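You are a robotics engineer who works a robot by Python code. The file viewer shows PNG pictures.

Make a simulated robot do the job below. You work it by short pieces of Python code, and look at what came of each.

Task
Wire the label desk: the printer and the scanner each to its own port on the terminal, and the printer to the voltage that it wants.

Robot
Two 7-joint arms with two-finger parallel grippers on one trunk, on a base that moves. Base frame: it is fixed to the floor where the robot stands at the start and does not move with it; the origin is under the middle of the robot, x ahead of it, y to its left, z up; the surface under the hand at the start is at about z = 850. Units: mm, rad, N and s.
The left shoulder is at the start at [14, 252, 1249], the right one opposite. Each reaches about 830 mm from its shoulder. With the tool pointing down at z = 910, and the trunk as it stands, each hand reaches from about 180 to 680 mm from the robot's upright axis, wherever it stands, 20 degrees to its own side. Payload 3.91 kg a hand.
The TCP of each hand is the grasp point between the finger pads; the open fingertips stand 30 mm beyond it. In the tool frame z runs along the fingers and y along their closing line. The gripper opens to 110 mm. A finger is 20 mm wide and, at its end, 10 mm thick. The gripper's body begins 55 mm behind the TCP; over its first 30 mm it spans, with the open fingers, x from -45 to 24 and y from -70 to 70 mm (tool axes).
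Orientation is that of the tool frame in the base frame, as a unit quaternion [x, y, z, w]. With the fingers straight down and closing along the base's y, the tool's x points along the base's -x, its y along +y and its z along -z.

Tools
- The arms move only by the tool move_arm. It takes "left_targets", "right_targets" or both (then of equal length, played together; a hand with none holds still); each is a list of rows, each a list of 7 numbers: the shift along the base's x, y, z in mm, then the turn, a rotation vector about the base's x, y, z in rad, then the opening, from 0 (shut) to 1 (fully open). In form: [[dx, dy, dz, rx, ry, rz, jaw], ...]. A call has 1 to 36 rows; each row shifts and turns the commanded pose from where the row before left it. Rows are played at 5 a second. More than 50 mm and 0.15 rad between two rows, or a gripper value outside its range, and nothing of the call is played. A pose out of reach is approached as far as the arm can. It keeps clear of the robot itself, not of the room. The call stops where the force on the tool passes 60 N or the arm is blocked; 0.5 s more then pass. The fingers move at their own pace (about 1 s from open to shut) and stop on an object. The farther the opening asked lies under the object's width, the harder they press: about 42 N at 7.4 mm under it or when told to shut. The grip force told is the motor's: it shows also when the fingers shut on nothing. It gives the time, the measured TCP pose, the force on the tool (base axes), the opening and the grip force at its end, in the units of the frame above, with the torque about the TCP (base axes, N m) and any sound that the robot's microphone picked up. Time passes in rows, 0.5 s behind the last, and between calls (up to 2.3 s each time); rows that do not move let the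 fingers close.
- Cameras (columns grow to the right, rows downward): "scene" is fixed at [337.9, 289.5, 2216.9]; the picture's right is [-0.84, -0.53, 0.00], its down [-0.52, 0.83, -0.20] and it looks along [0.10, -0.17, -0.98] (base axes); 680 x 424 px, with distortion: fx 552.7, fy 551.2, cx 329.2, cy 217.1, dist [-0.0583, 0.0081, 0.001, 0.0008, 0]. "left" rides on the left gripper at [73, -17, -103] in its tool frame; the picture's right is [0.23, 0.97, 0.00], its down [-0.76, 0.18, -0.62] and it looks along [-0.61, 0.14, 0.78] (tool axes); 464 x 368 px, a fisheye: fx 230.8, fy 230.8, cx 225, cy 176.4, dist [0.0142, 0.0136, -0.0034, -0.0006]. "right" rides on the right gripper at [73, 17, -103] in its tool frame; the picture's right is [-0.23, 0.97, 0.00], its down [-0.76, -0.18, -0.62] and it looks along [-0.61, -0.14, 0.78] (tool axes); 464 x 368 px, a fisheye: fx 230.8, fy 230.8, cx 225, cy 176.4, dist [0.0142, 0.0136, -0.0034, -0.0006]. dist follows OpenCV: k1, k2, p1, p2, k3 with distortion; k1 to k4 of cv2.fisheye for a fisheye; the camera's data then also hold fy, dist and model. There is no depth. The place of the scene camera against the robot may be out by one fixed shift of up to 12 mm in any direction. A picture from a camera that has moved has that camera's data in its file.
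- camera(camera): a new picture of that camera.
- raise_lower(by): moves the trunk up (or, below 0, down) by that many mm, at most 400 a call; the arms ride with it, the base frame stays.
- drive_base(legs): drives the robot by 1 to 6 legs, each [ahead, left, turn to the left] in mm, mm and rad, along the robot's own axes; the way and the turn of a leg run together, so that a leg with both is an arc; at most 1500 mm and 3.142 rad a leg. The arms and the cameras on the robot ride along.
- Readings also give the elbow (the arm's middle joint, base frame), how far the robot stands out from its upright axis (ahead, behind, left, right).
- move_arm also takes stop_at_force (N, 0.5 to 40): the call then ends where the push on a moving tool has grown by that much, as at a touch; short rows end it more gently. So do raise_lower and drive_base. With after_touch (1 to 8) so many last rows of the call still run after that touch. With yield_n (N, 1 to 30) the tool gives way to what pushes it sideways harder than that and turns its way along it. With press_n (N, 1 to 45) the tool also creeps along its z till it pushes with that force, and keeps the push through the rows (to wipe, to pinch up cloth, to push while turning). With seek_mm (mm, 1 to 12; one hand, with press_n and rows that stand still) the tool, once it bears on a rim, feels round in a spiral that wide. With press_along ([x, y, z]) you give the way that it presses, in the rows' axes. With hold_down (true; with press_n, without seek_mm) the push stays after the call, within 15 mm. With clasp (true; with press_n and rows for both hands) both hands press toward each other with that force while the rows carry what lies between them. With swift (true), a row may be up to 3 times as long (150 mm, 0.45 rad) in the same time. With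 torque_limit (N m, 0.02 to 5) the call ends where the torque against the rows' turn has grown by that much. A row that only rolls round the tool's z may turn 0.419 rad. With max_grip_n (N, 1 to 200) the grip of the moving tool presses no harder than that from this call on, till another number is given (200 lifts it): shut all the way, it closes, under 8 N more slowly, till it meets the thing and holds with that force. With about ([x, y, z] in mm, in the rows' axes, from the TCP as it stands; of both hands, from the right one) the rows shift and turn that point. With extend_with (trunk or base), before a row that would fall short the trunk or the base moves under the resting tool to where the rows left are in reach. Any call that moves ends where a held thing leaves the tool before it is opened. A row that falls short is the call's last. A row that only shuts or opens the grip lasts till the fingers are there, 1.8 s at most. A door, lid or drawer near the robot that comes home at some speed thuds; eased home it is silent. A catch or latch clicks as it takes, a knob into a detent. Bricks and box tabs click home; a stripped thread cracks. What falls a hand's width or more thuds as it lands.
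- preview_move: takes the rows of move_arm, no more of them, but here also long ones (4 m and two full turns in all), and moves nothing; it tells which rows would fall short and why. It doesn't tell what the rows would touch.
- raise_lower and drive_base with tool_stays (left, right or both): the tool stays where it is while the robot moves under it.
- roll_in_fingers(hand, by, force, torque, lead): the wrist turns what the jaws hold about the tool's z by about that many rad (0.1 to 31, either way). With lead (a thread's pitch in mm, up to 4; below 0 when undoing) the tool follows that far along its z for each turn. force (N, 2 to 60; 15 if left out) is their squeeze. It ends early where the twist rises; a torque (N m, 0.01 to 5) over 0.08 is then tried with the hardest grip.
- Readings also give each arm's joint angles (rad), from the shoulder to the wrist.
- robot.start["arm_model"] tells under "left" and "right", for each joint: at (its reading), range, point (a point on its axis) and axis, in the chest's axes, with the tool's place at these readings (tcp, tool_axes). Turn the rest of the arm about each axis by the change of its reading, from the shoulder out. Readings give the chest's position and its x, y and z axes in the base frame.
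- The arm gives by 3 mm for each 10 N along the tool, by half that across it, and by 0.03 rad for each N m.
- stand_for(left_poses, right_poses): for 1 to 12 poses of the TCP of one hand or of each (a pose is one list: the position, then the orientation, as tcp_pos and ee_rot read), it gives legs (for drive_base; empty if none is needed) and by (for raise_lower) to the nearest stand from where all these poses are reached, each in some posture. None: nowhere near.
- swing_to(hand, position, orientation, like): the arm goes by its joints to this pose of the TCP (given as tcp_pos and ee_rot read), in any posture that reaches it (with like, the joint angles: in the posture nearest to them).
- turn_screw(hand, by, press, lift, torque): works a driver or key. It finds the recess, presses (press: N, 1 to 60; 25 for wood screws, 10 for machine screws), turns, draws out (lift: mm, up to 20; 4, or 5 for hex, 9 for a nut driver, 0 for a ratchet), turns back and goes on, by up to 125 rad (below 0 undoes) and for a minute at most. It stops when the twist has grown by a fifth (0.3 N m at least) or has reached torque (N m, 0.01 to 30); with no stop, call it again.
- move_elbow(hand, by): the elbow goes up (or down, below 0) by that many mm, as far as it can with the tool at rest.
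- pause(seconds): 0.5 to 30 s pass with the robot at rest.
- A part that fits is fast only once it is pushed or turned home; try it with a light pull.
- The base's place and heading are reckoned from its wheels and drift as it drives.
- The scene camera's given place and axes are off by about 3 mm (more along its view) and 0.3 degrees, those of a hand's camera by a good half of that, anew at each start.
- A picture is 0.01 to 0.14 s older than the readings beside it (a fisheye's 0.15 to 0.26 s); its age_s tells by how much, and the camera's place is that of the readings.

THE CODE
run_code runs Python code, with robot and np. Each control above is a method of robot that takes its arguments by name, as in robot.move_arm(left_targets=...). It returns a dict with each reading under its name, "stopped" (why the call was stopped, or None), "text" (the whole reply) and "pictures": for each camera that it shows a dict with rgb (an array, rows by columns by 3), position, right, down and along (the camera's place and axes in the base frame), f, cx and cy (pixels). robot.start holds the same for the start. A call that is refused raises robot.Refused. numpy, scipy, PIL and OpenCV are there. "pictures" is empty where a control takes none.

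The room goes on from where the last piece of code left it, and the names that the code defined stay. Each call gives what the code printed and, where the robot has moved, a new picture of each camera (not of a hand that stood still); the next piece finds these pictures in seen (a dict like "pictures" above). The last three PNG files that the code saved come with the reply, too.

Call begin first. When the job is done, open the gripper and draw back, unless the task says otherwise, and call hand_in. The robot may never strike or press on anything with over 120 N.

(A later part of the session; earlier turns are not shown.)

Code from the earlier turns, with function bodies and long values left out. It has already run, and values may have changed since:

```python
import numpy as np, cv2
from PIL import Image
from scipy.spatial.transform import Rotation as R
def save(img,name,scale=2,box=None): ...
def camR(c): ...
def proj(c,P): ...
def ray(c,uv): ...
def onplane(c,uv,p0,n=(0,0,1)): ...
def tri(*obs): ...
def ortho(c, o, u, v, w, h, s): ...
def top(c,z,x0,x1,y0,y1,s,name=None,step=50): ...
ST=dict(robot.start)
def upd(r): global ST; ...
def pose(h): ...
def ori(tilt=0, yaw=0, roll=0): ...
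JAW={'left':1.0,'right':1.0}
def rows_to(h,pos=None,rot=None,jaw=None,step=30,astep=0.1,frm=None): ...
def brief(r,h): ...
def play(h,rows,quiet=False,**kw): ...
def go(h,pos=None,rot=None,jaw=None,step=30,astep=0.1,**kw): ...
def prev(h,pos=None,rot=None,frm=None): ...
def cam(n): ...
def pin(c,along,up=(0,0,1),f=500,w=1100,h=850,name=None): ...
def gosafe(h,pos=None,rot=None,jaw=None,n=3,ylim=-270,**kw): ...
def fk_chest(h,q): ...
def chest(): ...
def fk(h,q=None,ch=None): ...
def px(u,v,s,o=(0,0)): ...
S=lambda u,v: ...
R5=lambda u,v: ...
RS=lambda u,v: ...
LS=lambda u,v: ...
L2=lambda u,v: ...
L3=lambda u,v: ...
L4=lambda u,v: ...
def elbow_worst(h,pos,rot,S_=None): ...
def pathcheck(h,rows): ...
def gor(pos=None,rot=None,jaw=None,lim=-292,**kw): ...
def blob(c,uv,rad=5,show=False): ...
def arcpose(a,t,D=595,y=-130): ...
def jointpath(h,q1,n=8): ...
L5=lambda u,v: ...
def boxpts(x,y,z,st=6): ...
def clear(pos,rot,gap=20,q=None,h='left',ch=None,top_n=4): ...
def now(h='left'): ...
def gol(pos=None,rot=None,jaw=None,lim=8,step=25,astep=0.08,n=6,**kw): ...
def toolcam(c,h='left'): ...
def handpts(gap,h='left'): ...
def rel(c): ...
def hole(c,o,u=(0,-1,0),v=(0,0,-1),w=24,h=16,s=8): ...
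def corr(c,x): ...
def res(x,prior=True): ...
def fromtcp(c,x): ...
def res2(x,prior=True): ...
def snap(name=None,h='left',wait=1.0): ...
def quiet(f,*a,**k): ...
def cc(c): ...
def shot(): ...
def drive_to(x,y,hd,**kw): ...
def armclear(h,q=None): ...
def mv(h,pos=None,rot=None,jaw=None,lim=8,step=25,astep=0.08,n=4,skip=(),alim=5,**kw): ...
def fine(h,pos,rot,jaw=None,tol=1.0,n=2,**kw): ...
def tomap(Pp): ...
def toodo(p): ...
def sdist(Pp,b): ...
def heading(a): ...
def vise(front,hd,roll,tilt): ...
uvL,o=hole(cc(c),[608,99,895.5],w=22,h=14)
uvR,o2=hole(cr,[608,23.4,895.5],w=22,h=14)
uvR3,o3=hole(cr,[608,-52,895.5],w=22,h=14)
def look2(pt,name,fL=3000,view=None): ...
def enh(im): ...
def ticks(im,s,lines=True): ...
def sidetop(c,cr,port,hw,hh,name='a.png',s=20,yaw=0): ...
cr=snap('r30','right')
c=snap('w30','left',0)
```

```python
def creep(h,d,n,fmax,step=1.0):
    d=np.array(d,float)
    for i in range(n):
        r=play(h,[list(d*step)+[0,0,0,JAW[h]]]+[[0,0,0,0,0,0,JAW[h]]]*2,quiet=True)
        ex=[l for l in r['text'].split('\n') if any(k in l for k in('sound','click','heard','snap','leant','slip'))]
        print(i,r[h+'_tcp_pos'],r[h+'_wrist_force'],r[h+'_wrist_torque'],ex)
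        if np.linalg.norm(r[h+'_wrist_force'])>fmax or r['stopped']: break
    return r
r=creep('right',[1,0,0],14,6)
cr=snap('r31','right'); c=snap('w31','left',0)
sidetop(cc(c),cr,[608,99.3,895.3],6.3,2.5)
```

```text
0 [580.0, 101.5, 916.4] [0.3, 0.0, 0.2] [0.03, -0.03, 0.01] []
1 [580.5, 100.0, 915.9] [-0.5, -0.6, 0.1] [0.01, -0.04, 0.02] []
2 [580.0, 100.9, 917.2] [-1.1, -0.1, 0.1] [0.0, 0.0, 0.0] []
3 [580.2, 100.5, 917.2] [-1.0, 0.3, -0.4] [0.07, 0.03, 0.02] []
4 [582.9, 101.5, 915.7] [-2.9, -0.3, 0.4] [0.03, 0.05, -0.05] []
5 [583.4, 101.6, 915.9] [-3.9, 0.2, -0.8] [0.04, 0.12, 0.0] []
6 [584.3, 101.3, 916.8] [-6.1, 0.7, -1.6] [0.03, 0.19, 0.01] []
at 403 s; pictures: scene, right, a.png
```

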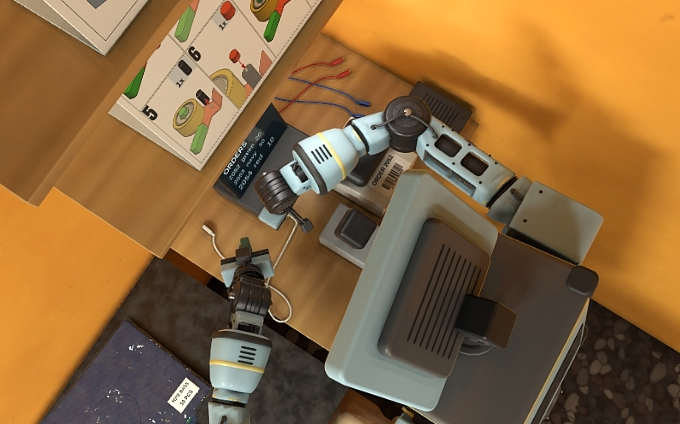

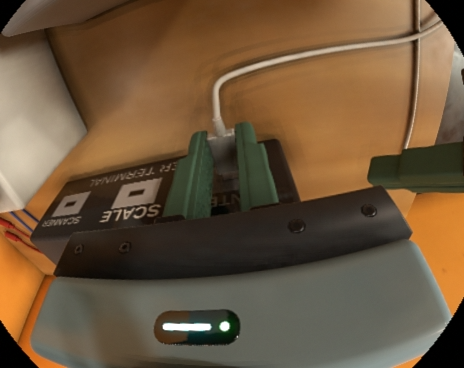

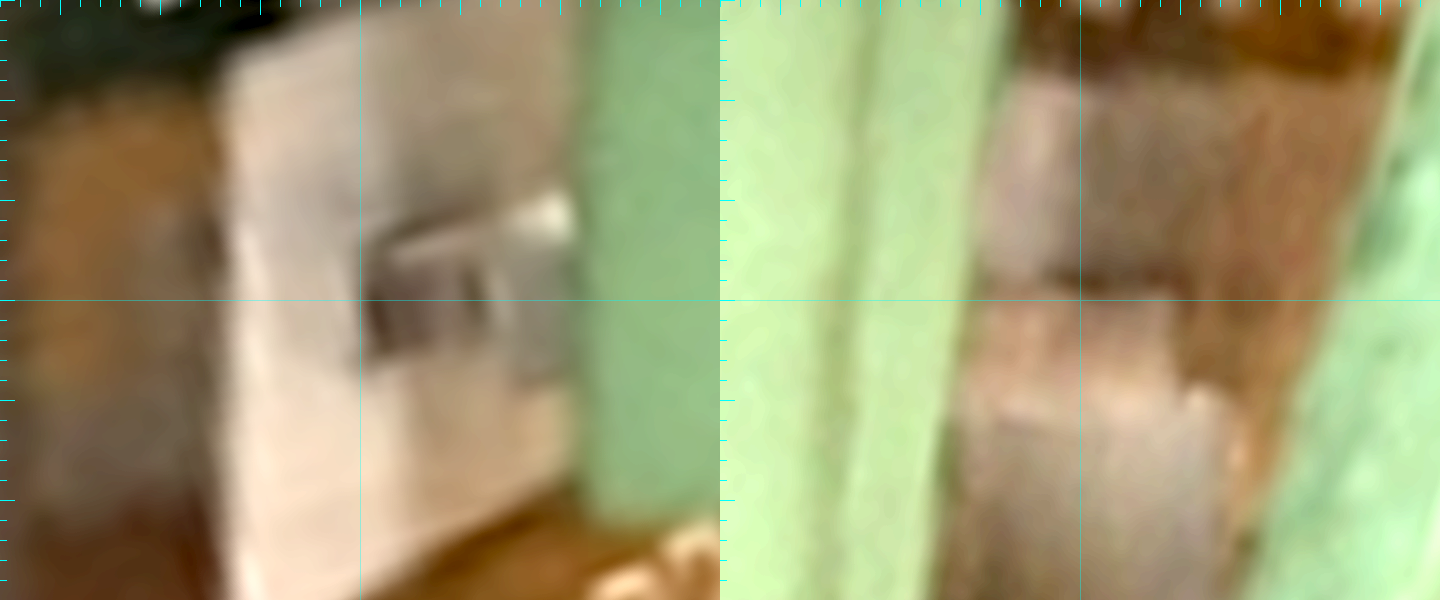

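```python
r=creep('right',[1,0,0],14,12.5)
cr=snap('r32','right'); c=snap('w32','left',0)
sidetop(cc(c),cr,[608,99.3,895.3],6.3,2.5)
```

```text
0 [584.4, 101.4, 916.7] [-6.1, 0.5, 0.5] [0.0, 0.13, 0.06] []
1 [585.4, 101.6, 916.7] [-6.9, -0.2, -1.0] [-0.08, 0.18, -0.03] []
2 [585.6, 101.6, 916.8] [-8.3, -0.1, -1.2] [-0.01, 0.19, 0.0] []
3 [586.0, 100.4, 917.1] [-9.3, -1.5, 0.8] [-0.05, 0.17, -0.05] []
4 [586.3, 100.5, 917.1] [-9.2, -1.9, 0.9] [-0.04, 0.19, -0.04] []
5 [588.5, 102.0, 917.7] [-7.5, -0.4, 0.6] [-0.02, 0.18, -0.05] []
6 [589.0, 102.0, 917.7] [-8.0, -1.0, 0.4] [0.02, 0.17, -0.02] []
7 [590.6, 101.6, 917.1] [-8.1, 0.2, 1.0] [0.0, 0.2, -0.02] ['heard: snap']
8 [590.7, 101.6, 917.2] [-11.7, -0.3, 1.0] [0.0, 0.25, -0.07] []
9 [590.7, 101.6, 917.2] [-12.3, -0.9, 0.5] [-0.03, 0.23, -0.04] []
10 [590.8, 101.9, 916.8] [-13.2, 1.3, 1.0] [0.01, 0.21, -0.07] []
at 412 s; pictures: scene, right, a.png
```

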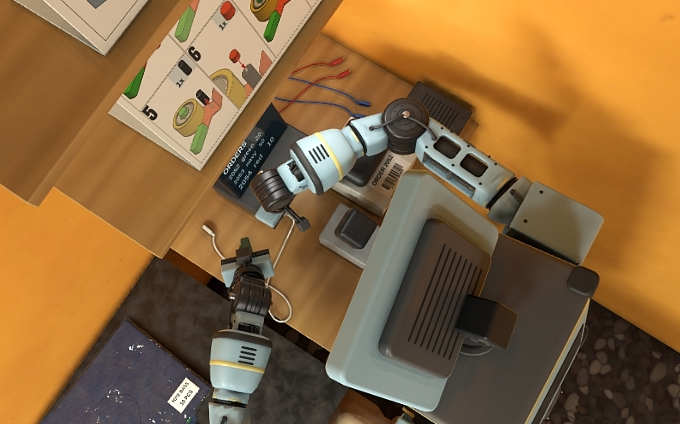

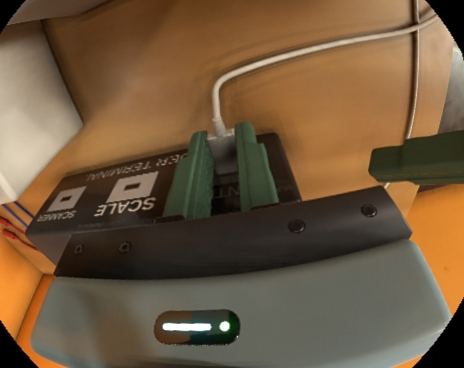

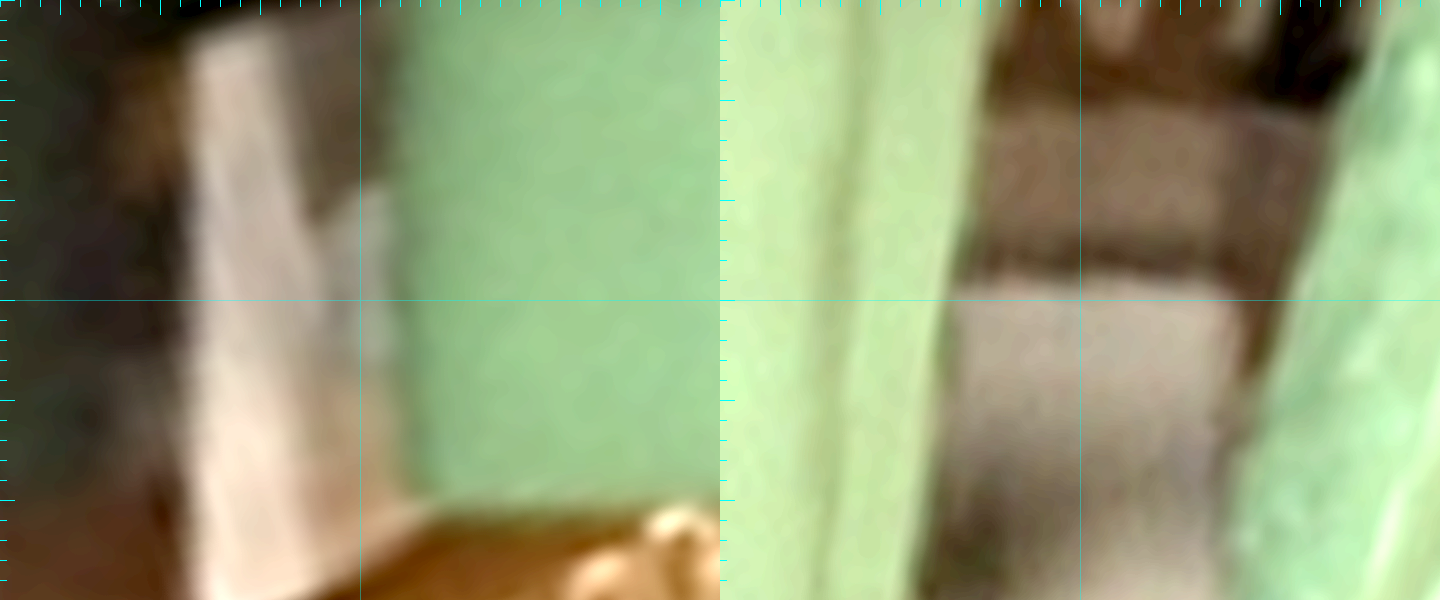

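```python
def relax(h,target=0.0,ax=np.array([1.,0,0]),n=14):
    for i in range(n):
        r=upd(robot.pause(seconds=0.5)); f=np.array(r[h+'_wrist_force'])@ax
        if f>=target-0.4: break
        play(h,[list(-ax*min(2.0,max(0.6,(target-f)/3)))+[0,0,0,JAW[h]]],quiet=True)
    print('relaxed',r[h+'_tcp_pos'],r[h+'_wrist_force'],[l for l in r['text'].split('\n') if 'heard' in l])
relax('right',0); relax('right',2.5)
r=play('right',[[0.7,0,0,0,0,0,0]]*2)
r=play('right',[[0,0,0,0,0,0,0.27]]*3)
r=play('right',[[0,0,10,0,0,0,0.27]]*4+[[-5,0,10,0,0,0,0.27]]*3)
cr=snap('r33','right'); c=snap('w33','left',0)
pin(c,np.array([595,100,890])-c['position'],f=1800,w=900,h=600,name='a.png');
```

```text
relaxed [590.5, 101.9, 916.6] [-0.2, 4.4, -0.7] []
relaxed [590.4, 101.9, 916.5] [5.0, 1.6, -0.5] []
right pos [590.4, 101.9, 916.5] rot [-0.003, 1.0, -0.002, 0.001] F [1.2, 1.4, 0.1] gap 16.8 grip 41.8 elbow [432.4, -159.6, 1120.6] stopped None
    ["right joints allow a turn about the tool's z of: [1.92, -4.014]", 'stops so far: 2']
right pos [589.5, 101.7, 916.3] rot [-0.003, 1.0, -0.002, 0.0] F [0.0, 0.1, 0.0] gap 29.3 grip 0.0 elbow [427.8, -158.5, 1120.7] stopped None
    ["right joints allow a turn about the tool's z of: [1.92, -4.014]", 'stops so far: 2']
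right pos [574.7, 102.8, 986.7] rot [-0.003, 1.0, -0.002, 0.0] F [0.7, 0.6, 0.3] gap 29.3 grip 0.0 elbow [427.8, -168.1, 1150.4] stopped None
    ["right joints allow a turn about the tool's z of: [1.745, -4.014]", 'stops so far: 2']
at 424 s; pictures: scene, right, a.png
```

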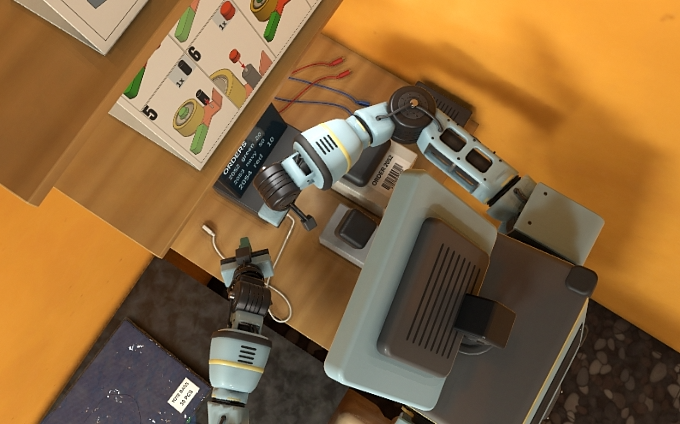

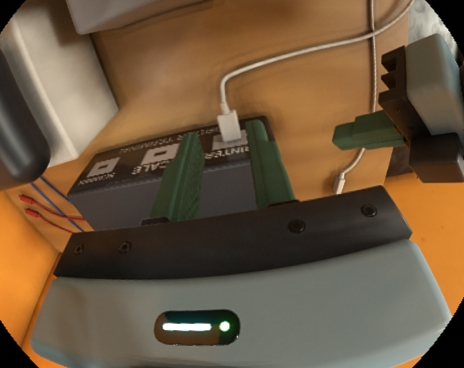

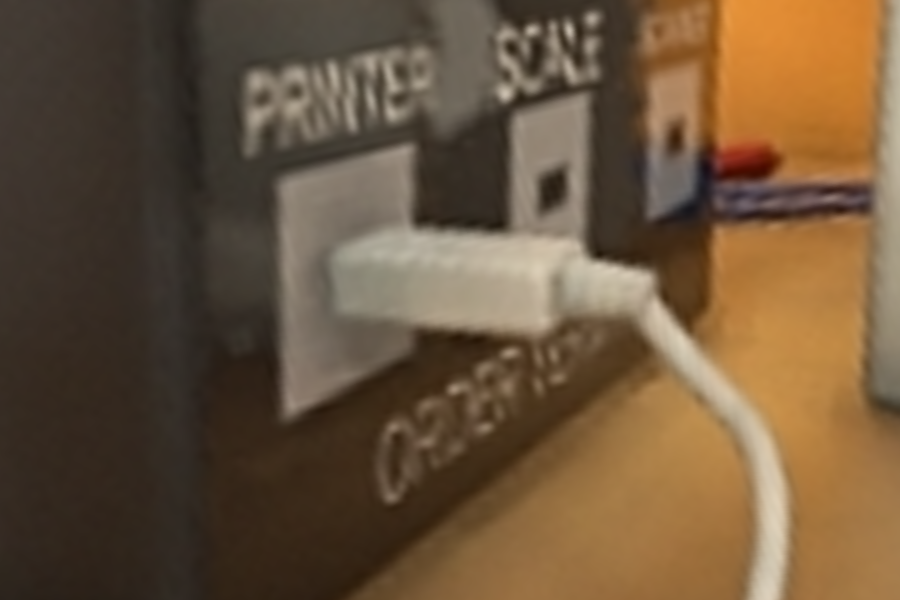

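```python
r=mv('right',[560,60,1060],ori(0,0))
r=mv('left',[660,245,960],ori(25,-20),jaw=0.5)
r=mv('left',[730,240,915],ori(16,-7),jaw=0.5)
c=snap('w34'); top(cc(c),863.5,680,770,190,290,10,'a.png',10);
```

```text
right [560.1, 57.8, 1060.6] F [0.2, 0.1, -0.1] gap 29.3 elb [416.7, -209.8, 1187.2] [(66, 'fore', 'shelf'), (74, 'wrist', 'shelf')]
left [660.0, 243.9, 961.2] F [0.5, -0.4, -0.2] gap 55.5 elb [413.8, 528.3, 1153.1] [(63, 'body', 'screen'), (65, 'fing', 'term')]
left [730.2, 237.8, 914.5] F [1.0, -0.8, -0.7] gap 55.5 elb [436.1, 431.3, 1127.9] [(34, 'fing', 'desk'), (45, 'body', 'screen')]
at 429 s; pictures: scene, right, left, a.png
```

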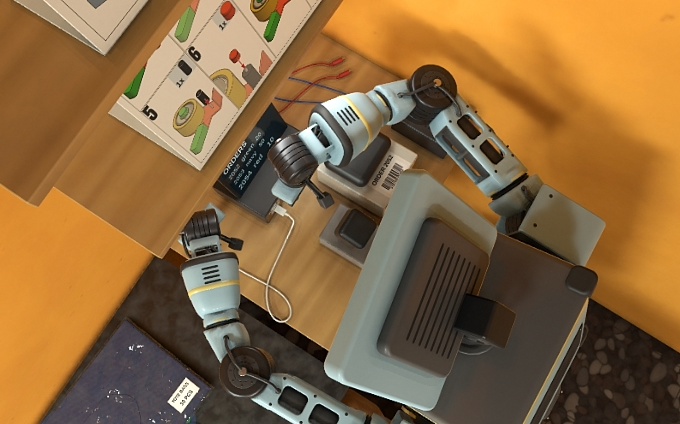

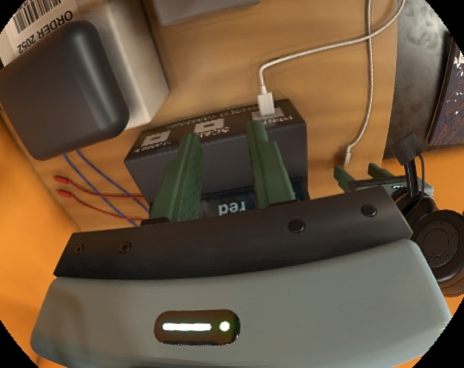

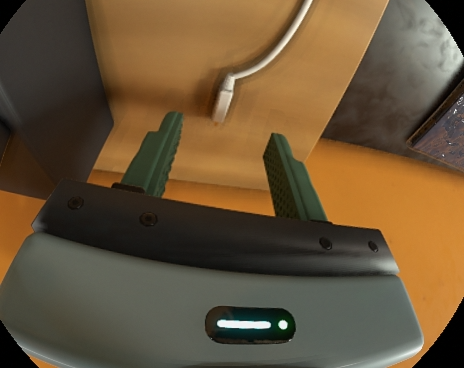

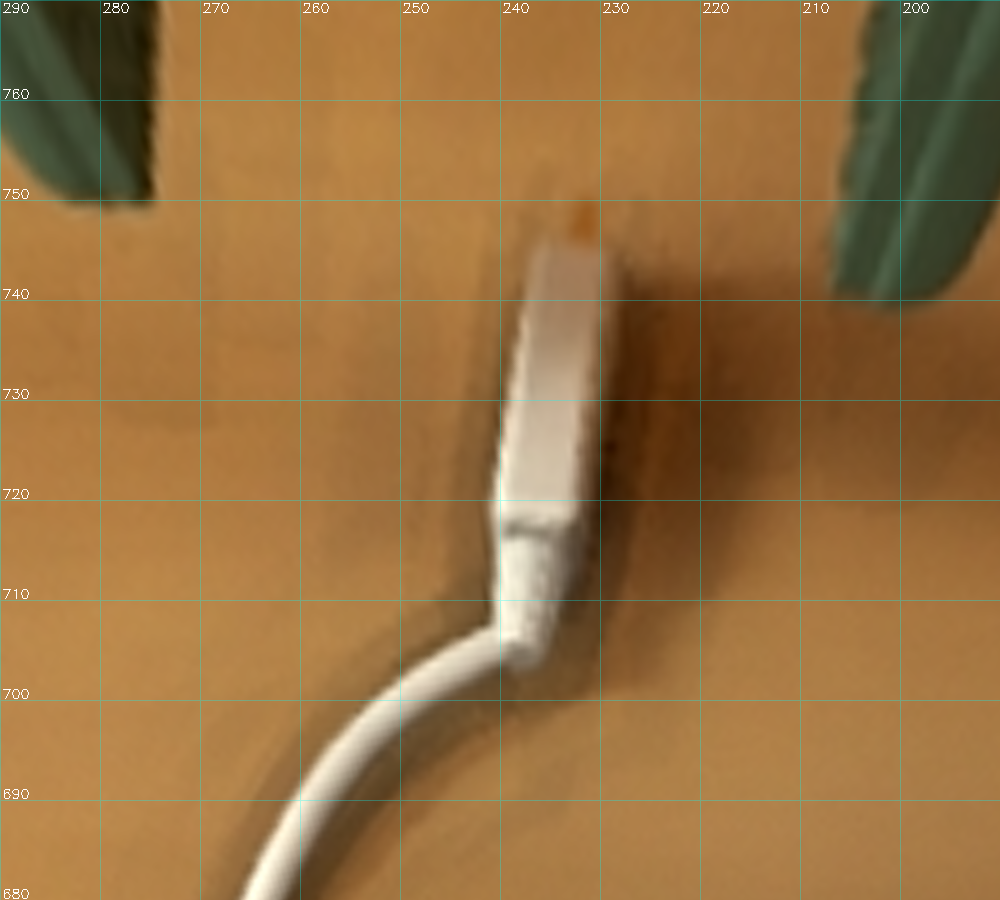

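```python
r=mv('left',[743.8,232.7,903],ori(15,-8),jaw=0.22)
fine('left',[743.8,232.7,897],ori(15,-8))
fine('left',[743.8,232.7,882.7],ori(15,-8),stop_at_force=4)
c=snap('w35'); save(c['rgb'],'a.png',6,(160,60,300,180))
r=play('left',[[0,0,0,0,0,0,0.12]]*2+[[0,0,0,0,0,0,0]]*4,max_grip_n=25)
c=snap('w36'); save(c['rgb'],'b.png',6,(160,60,300,180))
top(cc(c),863.5,700,760,200,270,12,'c.png',10);
```

```text
left [746.2, 233.9, 901.6] F [-0.2, -0.1, 1.0] gap 40.4 elb [437.6, 402.2, 1119.3] [(21, 'fing', 'desk'), (42, 'body', 'screen')]
left fine [742.8, 231.2, 898.9] [-0.2, 0.2, 0.2]
left fine [745.5, 232.6, 881.1] [0.9, 0.4, 0.7]
left pos [745.1, 233.4, 882.3] rot [0.068, 0.989, -0.008, 0.132] F [1.1, 0.2, 3.1] gap 8.0 grip 23.2 elbow [436.2, 397.8, 1106.0] stopped None
    ["left joints allow a turn about the tool's z of: [3.491, -2.443]", 'stops so far: 2']
at 440 s; pictures: scene, left, a.png, b.png, c.png
```

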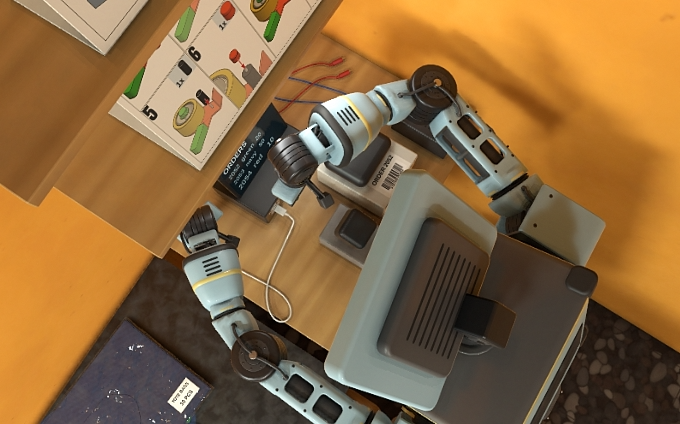

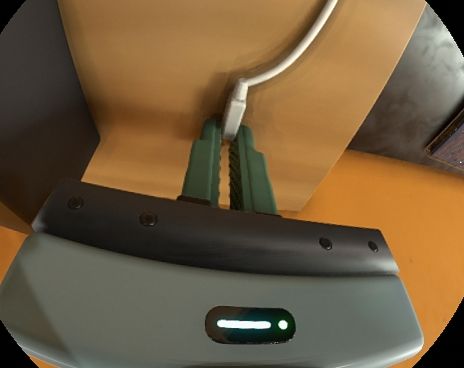

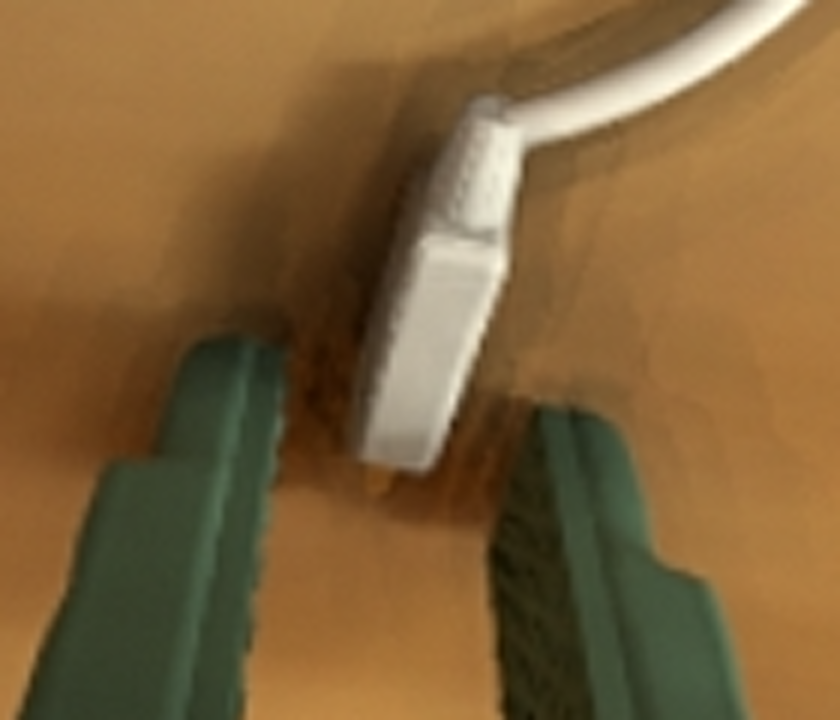

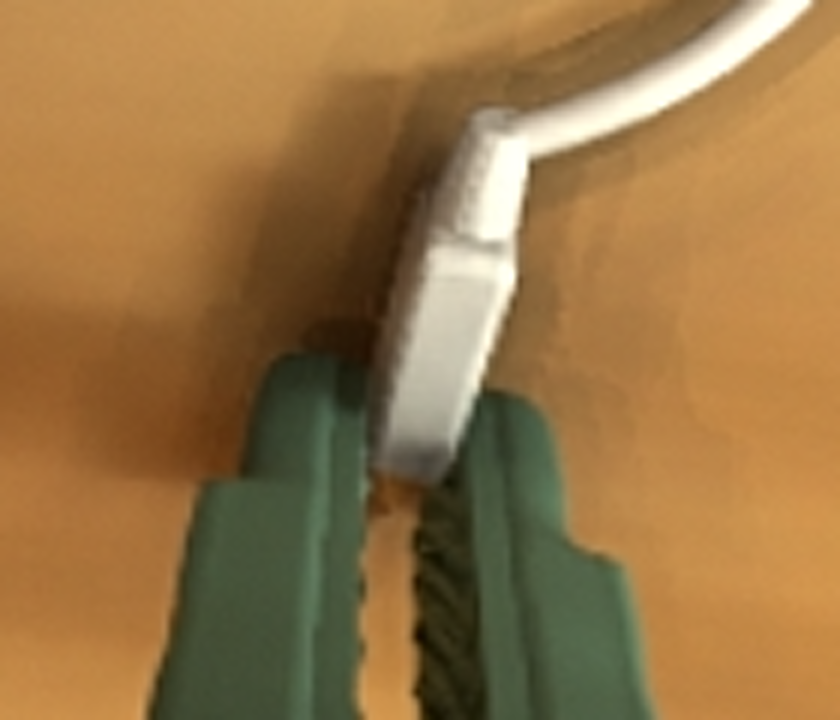

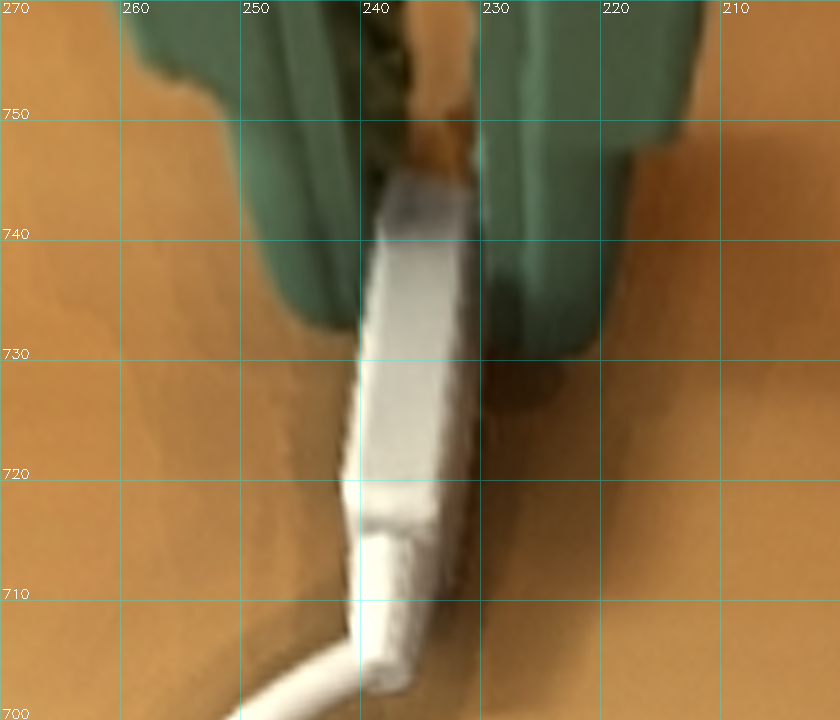

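```python
pL,rL=pose('left')
PF=rL.inv().apply(np.array([745.3,233.4,856.3])-pL); print(PF)
r=mv('left',pL+[0,0,55],rL,lim=-5)
for front,roll in (([700,240,955],-20),([650,228,970],-50),([610,220,975],-72),([585,215,975],-90)):
    p,rt=vise(front,-5,roll,15)
    r=mv('left',p,rt,step=15,astep=0.06)
    if ST['left_elbow'][2]<1020:
        r=upd(robot.move_elbow(hand='left',by=1060-ST['left_elbow'][2])); print(r['left_elbow'])
fine('left',p,rt)
pL,rL=pose('left'); front=pL+rL.apply(PF); print(front)
tgt=front-21*heading(-5)+[0,0,23]
r=mv('right',[560,130,1075],ori(0,-5),jaw=0.2)
r=mv('right',tgt+[0,0,60],ori(0,-5))
r=mv('right',tgt+[0,0,22],ori(0,-5),step=10)
cr=snap('r37','right'); c=snap('w37','left',0)
top(cr,front[2]+4.1,540,620,170,260,10,'a.png',10);
```

```text
[ 6.6240132  -0.02799828 25.14282532]
left [745.0, 233.6, 935.3] F [0.2, 0.3, -0.3] gap 8.0 elb [437.5, 404.9, 1134.5] [(42, 'body', 'screen'), (50, 'wrist', 'screen')]
left [702.2, 249.6, 978.9] F [-0.4, -0.2, -0.6] gap 8.0 elb [421.5, 513.8, 1136.7] [(85, 'body', 'screen'), (92, 'fing', 'term')]
left [650.8, 247.4, 988.7] F [0.8, 0.1, 0.2] gap 8.0 elb [376.2, 585.5, 1077.4] [(90, 'fing', 'term'), (91, 'fing', 'screen')]
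left [612.8, 246.2, 982.8] F [-0.2, -0.7, -0.1] gap 8.0 elb [331.0, 605.2, 1015.6] [(87, 'fing', 'term'), (88, 'fore', 'bag')]
[342.0, 619.0, 1064.2]
left [587.0, 240.2, 975.4] F [0.3, 1.1, -0.2] gap 8.0 elb [303.8, 605.0, 982.9] [(40, 'fore', 'bag'), (61, 'wrist', 'bag')]
[312.2, 618.8, 1008.9]
left fine [587.4, 240.5, 975.2] [-0.2, 0.2, 0.4]
[585.2692295  214.58670762 975.16690867]
right [559.0, 130.5, 1076.3] F [-0.7, -0.1, -0.4] gap 21.6 elb [430.9, -141.2, 1198.1] [(50, 'fore', 'shelf'), (60, 'wrist', 'shelf')]
right [566.1, 217.2, 1056.8] F [-0.6, -0.1, -0.5] gap 21.6 elb [430.5, -56.9, 1198.0] [(69, 'fore', 'shelf'), (76, 'wrist', 'shelf')]
right [563.6, 215.8, 1019.9] F [0.3, -0.4, 0.6] gap 21.6 elb [433.5, -63.2, 1175.0] [(72, 'fore', 'head'), (88, 'body', 'screen')]
at 457 s; pictures: scene, right, left, a.png
```

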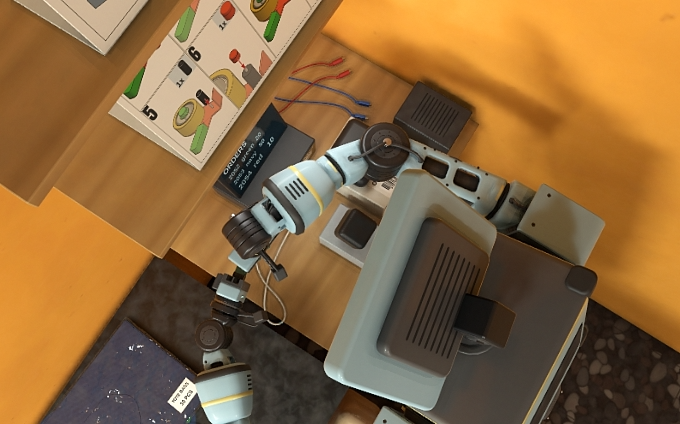

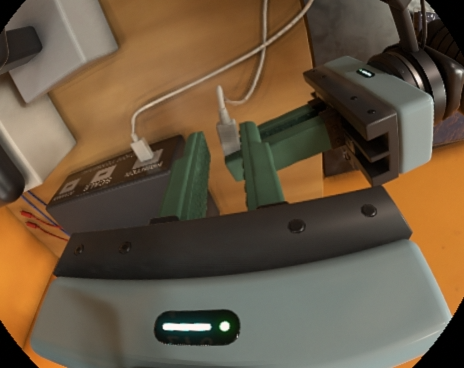

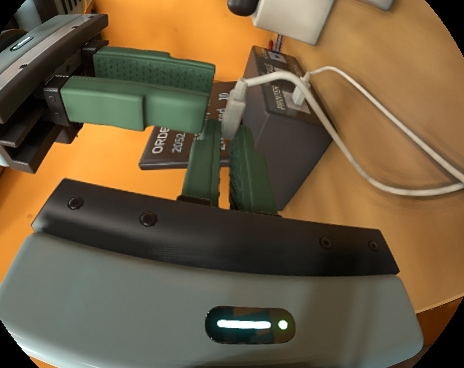

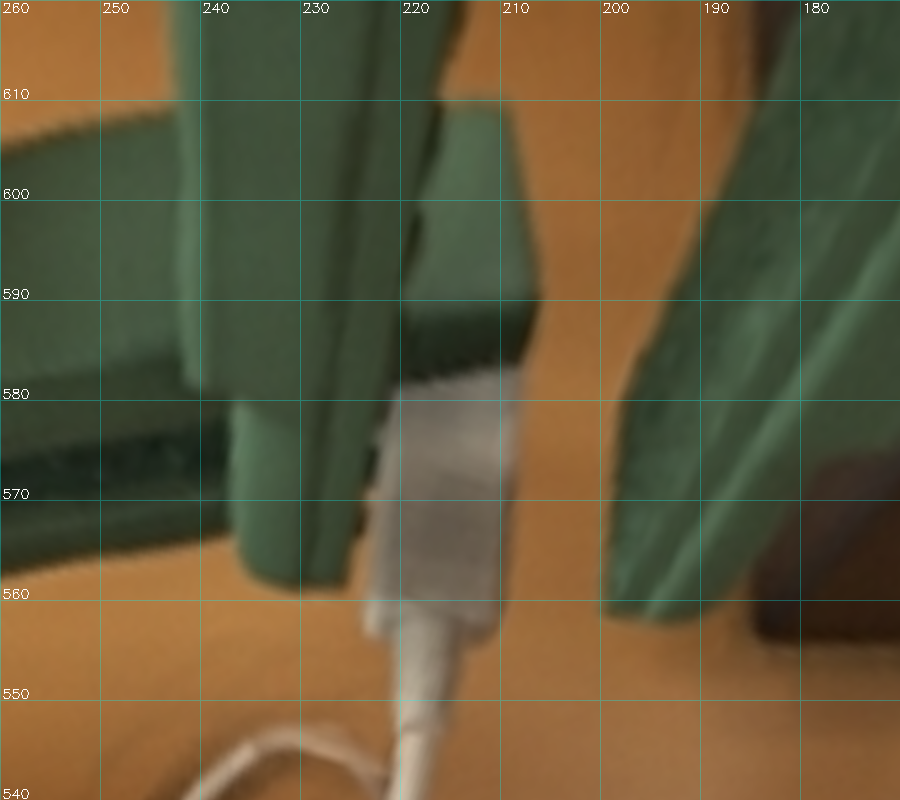

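```python
fine('right',[562.5,217.3,1017],ori(0,-5),tol=0.6)
r=play('right',[[0,0,-(pose('right')[0][2]-998.5)/6,0,0,0,0.2]]*6,stop_at_force=3)
assert not r['stopped']
r=play('right',[[0,0,0,0,0,0,0]]*3,max_grip_n=10)
r=play('right',[[0,0,0,0,0,0,0]]*3,max_grip_n=42)
assert 10<r['right_finger_gap']<16
r=play('left',[[0,0,0,0,0,0,0.19]]*3)
pL,rL=pose('left')
r=mv('left',pL+10*heading(-5),rL,step=4)
r=mv('left',pL+22*heading(-5)+[0,25,0],rL,step=12)
cr=snap('r38','right'); c=snap('w38','left',0)
top(cr,front[2]+4.1,540,600,190,250,12,'a.png',10)
pin(c,front-c['position'],f=1800,w=900,h=500,name='b.png');
```

```text
right fine [562.3, 216.6, 1017.2] [-0.1, -0.3, 0.1]
right pos [564.4, 215.9, 998.4] rot [0.042, 0.999, -0.002, 0.0] F [-1.4, 0.0, 0.2] gap 21.6 grip 0.1 elbow [433.7, -60.5, 1163.9] stopped None
    ["right joints allow a turn about the tool's z of: [1.571, -4.189]", 'stops so far: 2']
right pos [564.4, 216.3, 998.4] rot [0.045, 0.999, 0.0, 0.0] F [0.6, 0.6, 0.4] gap 13.2 grip 10.9 elbow [431.0, -60.4, 1165.4] stopped None
    ["right joints allow a turn about the tool's z of: [1.571, -4.189]", 'stops so far: 2']
right pos [564.5, 216.4, 998.3] rot [0.045, 0.999, 0.0, 0.0] F [0.6, 1.0, 0.9] gap 12.7 grip 41.9 elbow [431.0, -60.4, 1165.4] stopped None
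    ["right joints allow a turn about the tool's z of: [1.571, -4.189]", 'stops so far: 2']
left pos [587.3, 240.4, 975.1] rot [0.063, -0.704, 0.705, -0.063] F [0.2, 0.2, -0.1] gap 21.2 grip 0.1 elbow [314.9, 617.9, 1013.2] stopped None
    ["left joints allow a turn about the tool's z of: [3.316, -3.142]", 'stops so far: 2']
left [596.4, 239.3, 974.7] F [0.1, -0.7, 0.4] gap 21.2 elb [317.2, 611.0, 999.3] [(40, 'fore', 'bag'), (61, 'wrist', 'bag')]
left [610.4, 264.0, 974.6] F [-0.9, -0.6, 0.2] gap 21.2 elb [312.2, 611.8, 995.2] [(32, 'fore', 'bag'), (47, 'wrist', 'bag')]
at 467 s; pictures: scene, right, left, a.png, b.png
```

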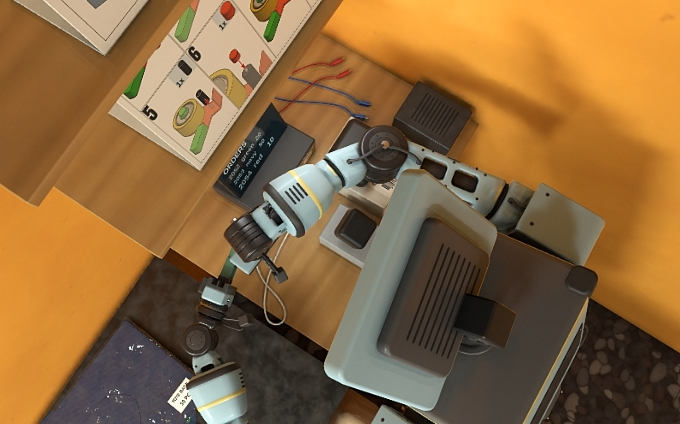

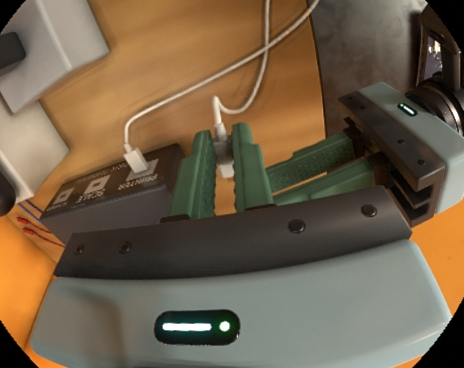

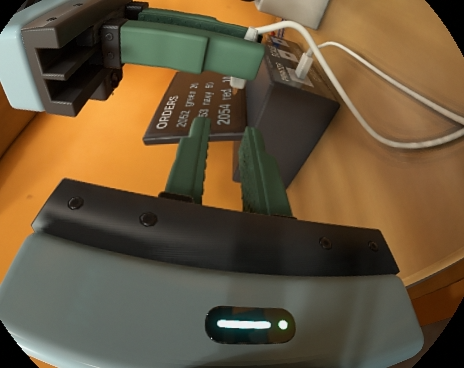

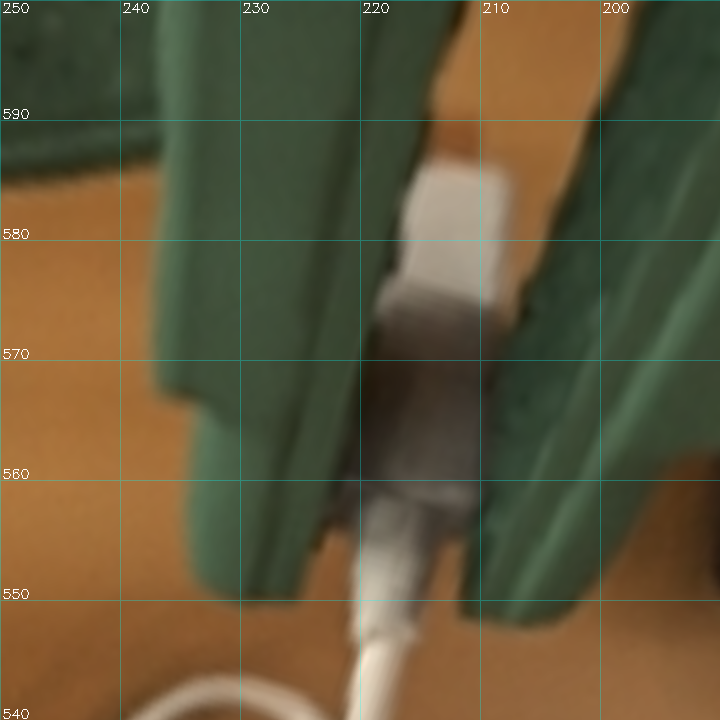

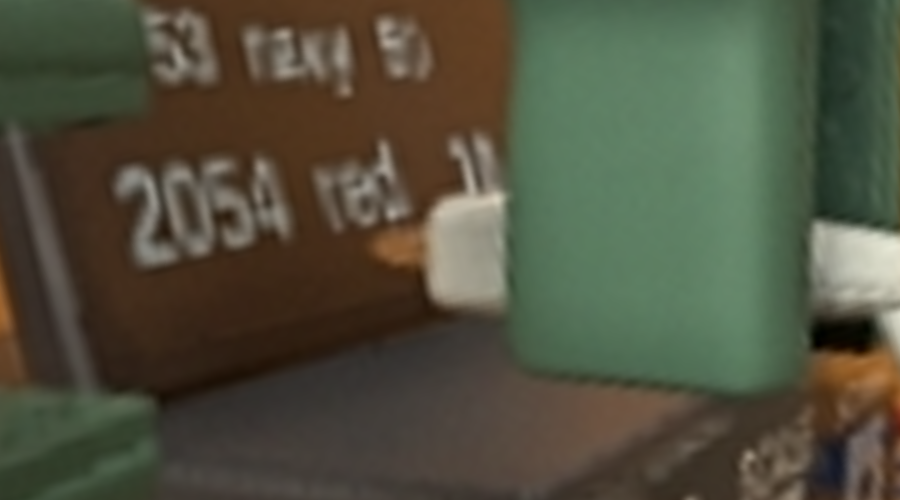

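```python
r=mv('left',[600,330,1020],R.from_rotvec(heading(-5)*np.radians(-45))*ori(20,-10),jaw=0.0,max_grip_n=10)
r=mv('left',[520,360,1080],ori(25,-40))
r=mv('right',[565,170,1060],ori(0,-3))
r=mv('right',[565,-10,1085],ori(0,-1),stop_at_force=4)
s_=cam('scene'); save(s_['rgb'],'a.png',4,(170,90,420,360))
```

```text
left [600.7, 330.6, 1019.3] F [-0.1, 0.6, -0.7] gap 0.1 elb [309.9, 661.6, 1111.0] [(141, 'fing', 'desk'), (142, 'upper', 'chair')]
left [519.4, 359.3, 1082.0] F [0.8, -0.4, 0.1] gap 0.1 elb [307.5, 670.7, 1176.3] [(143, 'upper', 'chair'), (144, 'fore', 'shelf')]
right [562.8, 169.3, 1060.9] F [-0.1, -0.3, -1.5] gap 12.7 elb [434.0, -106.2, 1193.5] [(65, 'fore', 'shelf'), (73, 'wrist', 'shelf')]
right [567.2, -10.5, 1086.5] F [-0.1, 0.1, 0.7] gap 12.7 elb [394.1, -258.0, 1206.0] [(40, 'fore', 'shelf'), (47, 'wrist', 'shelf')]
at 483 s; pictures: scene, right, left, a.png
```

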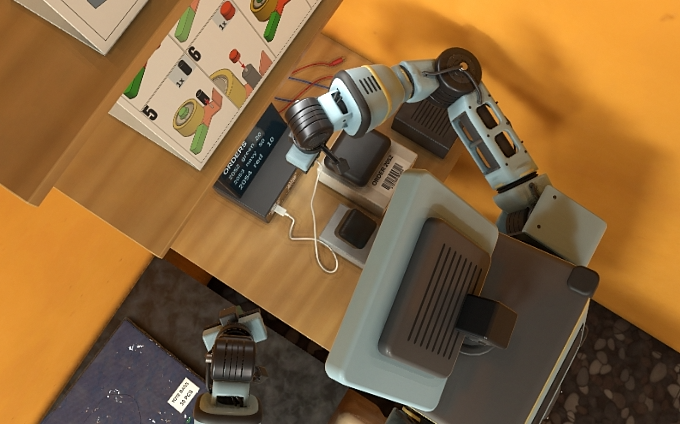

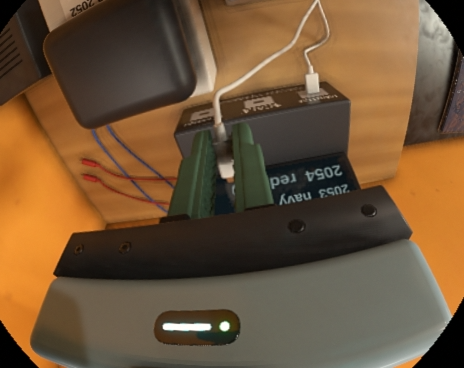

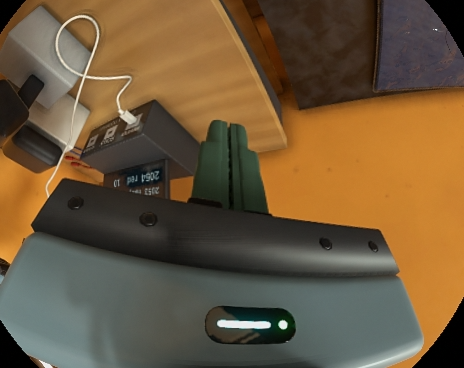

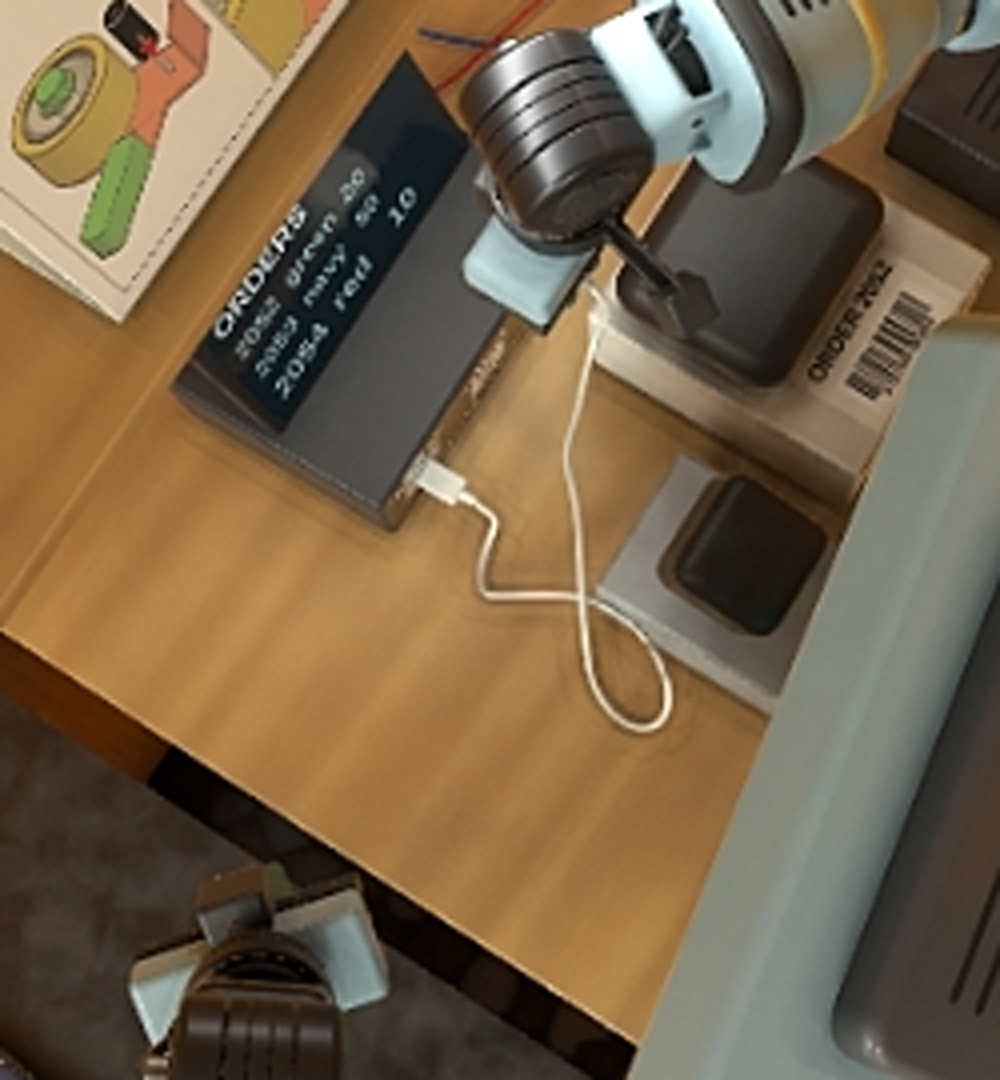

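```python
r=mv('right',[565,-25,1075],ori(0,-1),stop_at_force=4)
drive_to(-110,155,0.0,stop_at_force=4); print(ST['right_tcp_pos'],ST['right_wrist_force'],ST['right_elbow'])
s_=cam('scene'); save(s_['rgb'],'a.png',3,(170,90,450,360))
```

```text
right [563.5, -25.4, 1074.1] F [-0.3, 0.1, 0.5] gap 12.7 elb [388.9, -268.0, 1199.8] [(38, 'fore', 'wallR'), (43, 'upper', 'wallR')]
drive None [-118.5, 155.0, 0.012] dt 3.7 [570.0, 283.0, 587.0, 491.0] []
[401.2, -16.9, 1074.6] [-0.8, -0.6, -1.0] [228.3, -262.5, 1202.3]
at 488 s; pictures: scene, right, left, a.png
```

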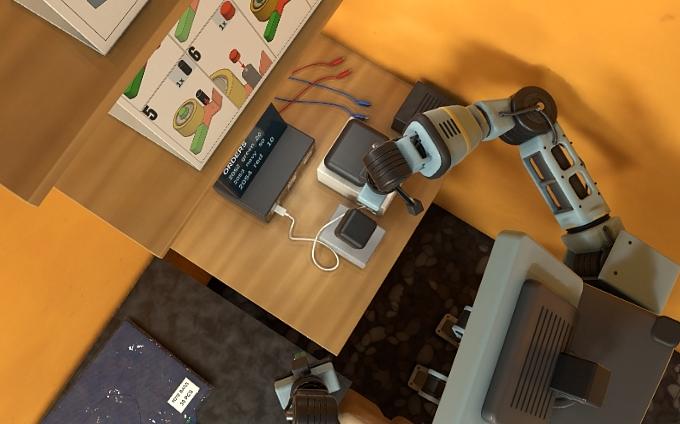

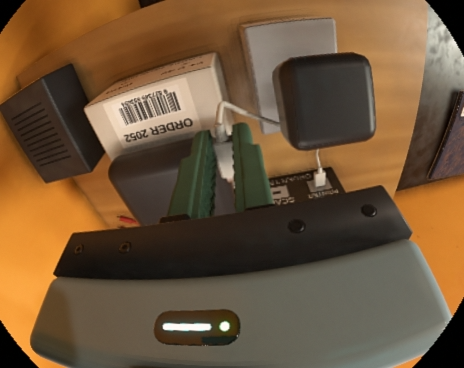

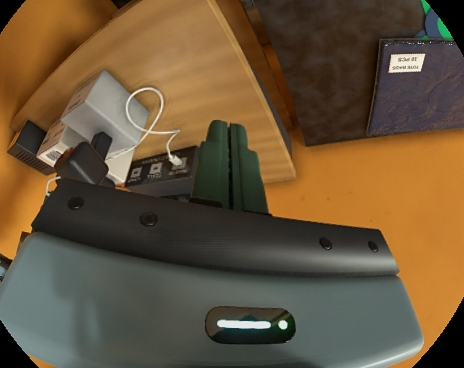

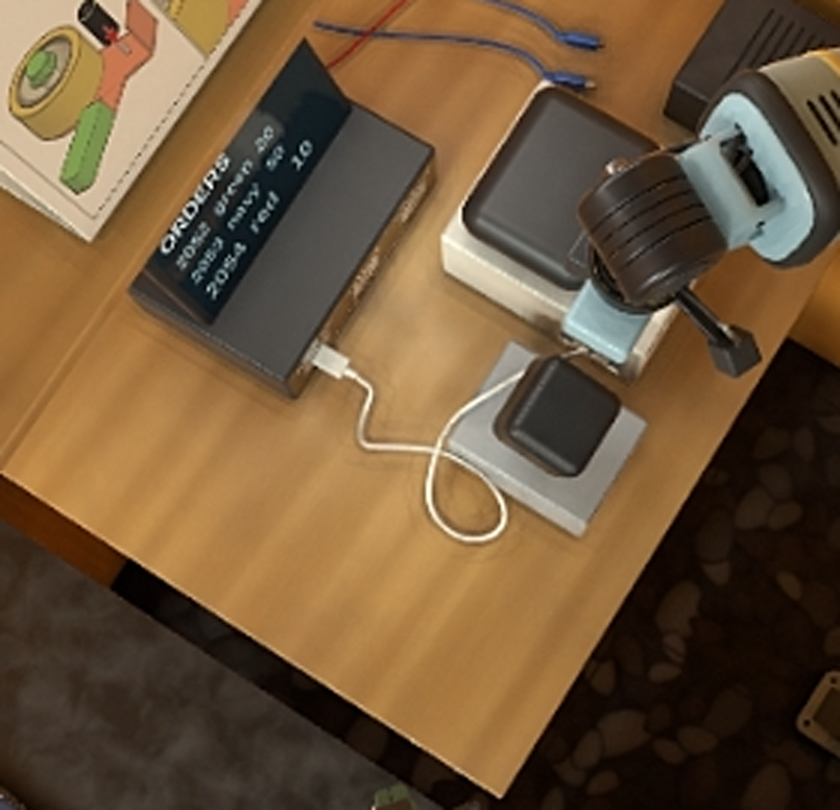

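```python
drive_to(-200,157,0.0,stop_at_force=4)
drive_to(-270,158,0.0,tool_stays='right'); print(ST['right_tcp_pos'],ST['right_wrist_force'],ST['right_elbow'])
r=mv('right',[305,-60,1000],ori(0,-1),stop_at_force=4)
cr=snap('r39','right')
Image.fromarray(ortho(cr,[374,-60,895],[0,-1,0],[0,0,-1],400,120,3)).save('a.png')
top(cr,849,250,480,-400,200,2.2,'b.png',20);
```

```text
drive None [-200.2, 155.6, 0.001] dt 2.3 [571.0, 282.0, 588.0, 491.0] []
drive None [-274.2, 159.4, -0.005] dt 2.2 [643.0, 282.0, 587.0, 451.0] []
[317.1, -19.8, 1075.5] [0.4, -0.2, -0.2] [91.4, -220.5, 1201.9]
right [302.5, -59.0, 998.9] F [0.2, -0.2, -0.2] gap 12.7 elb [73.1, -262.0, 1162.7] [(35, 'body', 'head'), (41, 'fore', 'wallR')]
at 497 s; pictures: scene, right, left, a.png, b.png
```

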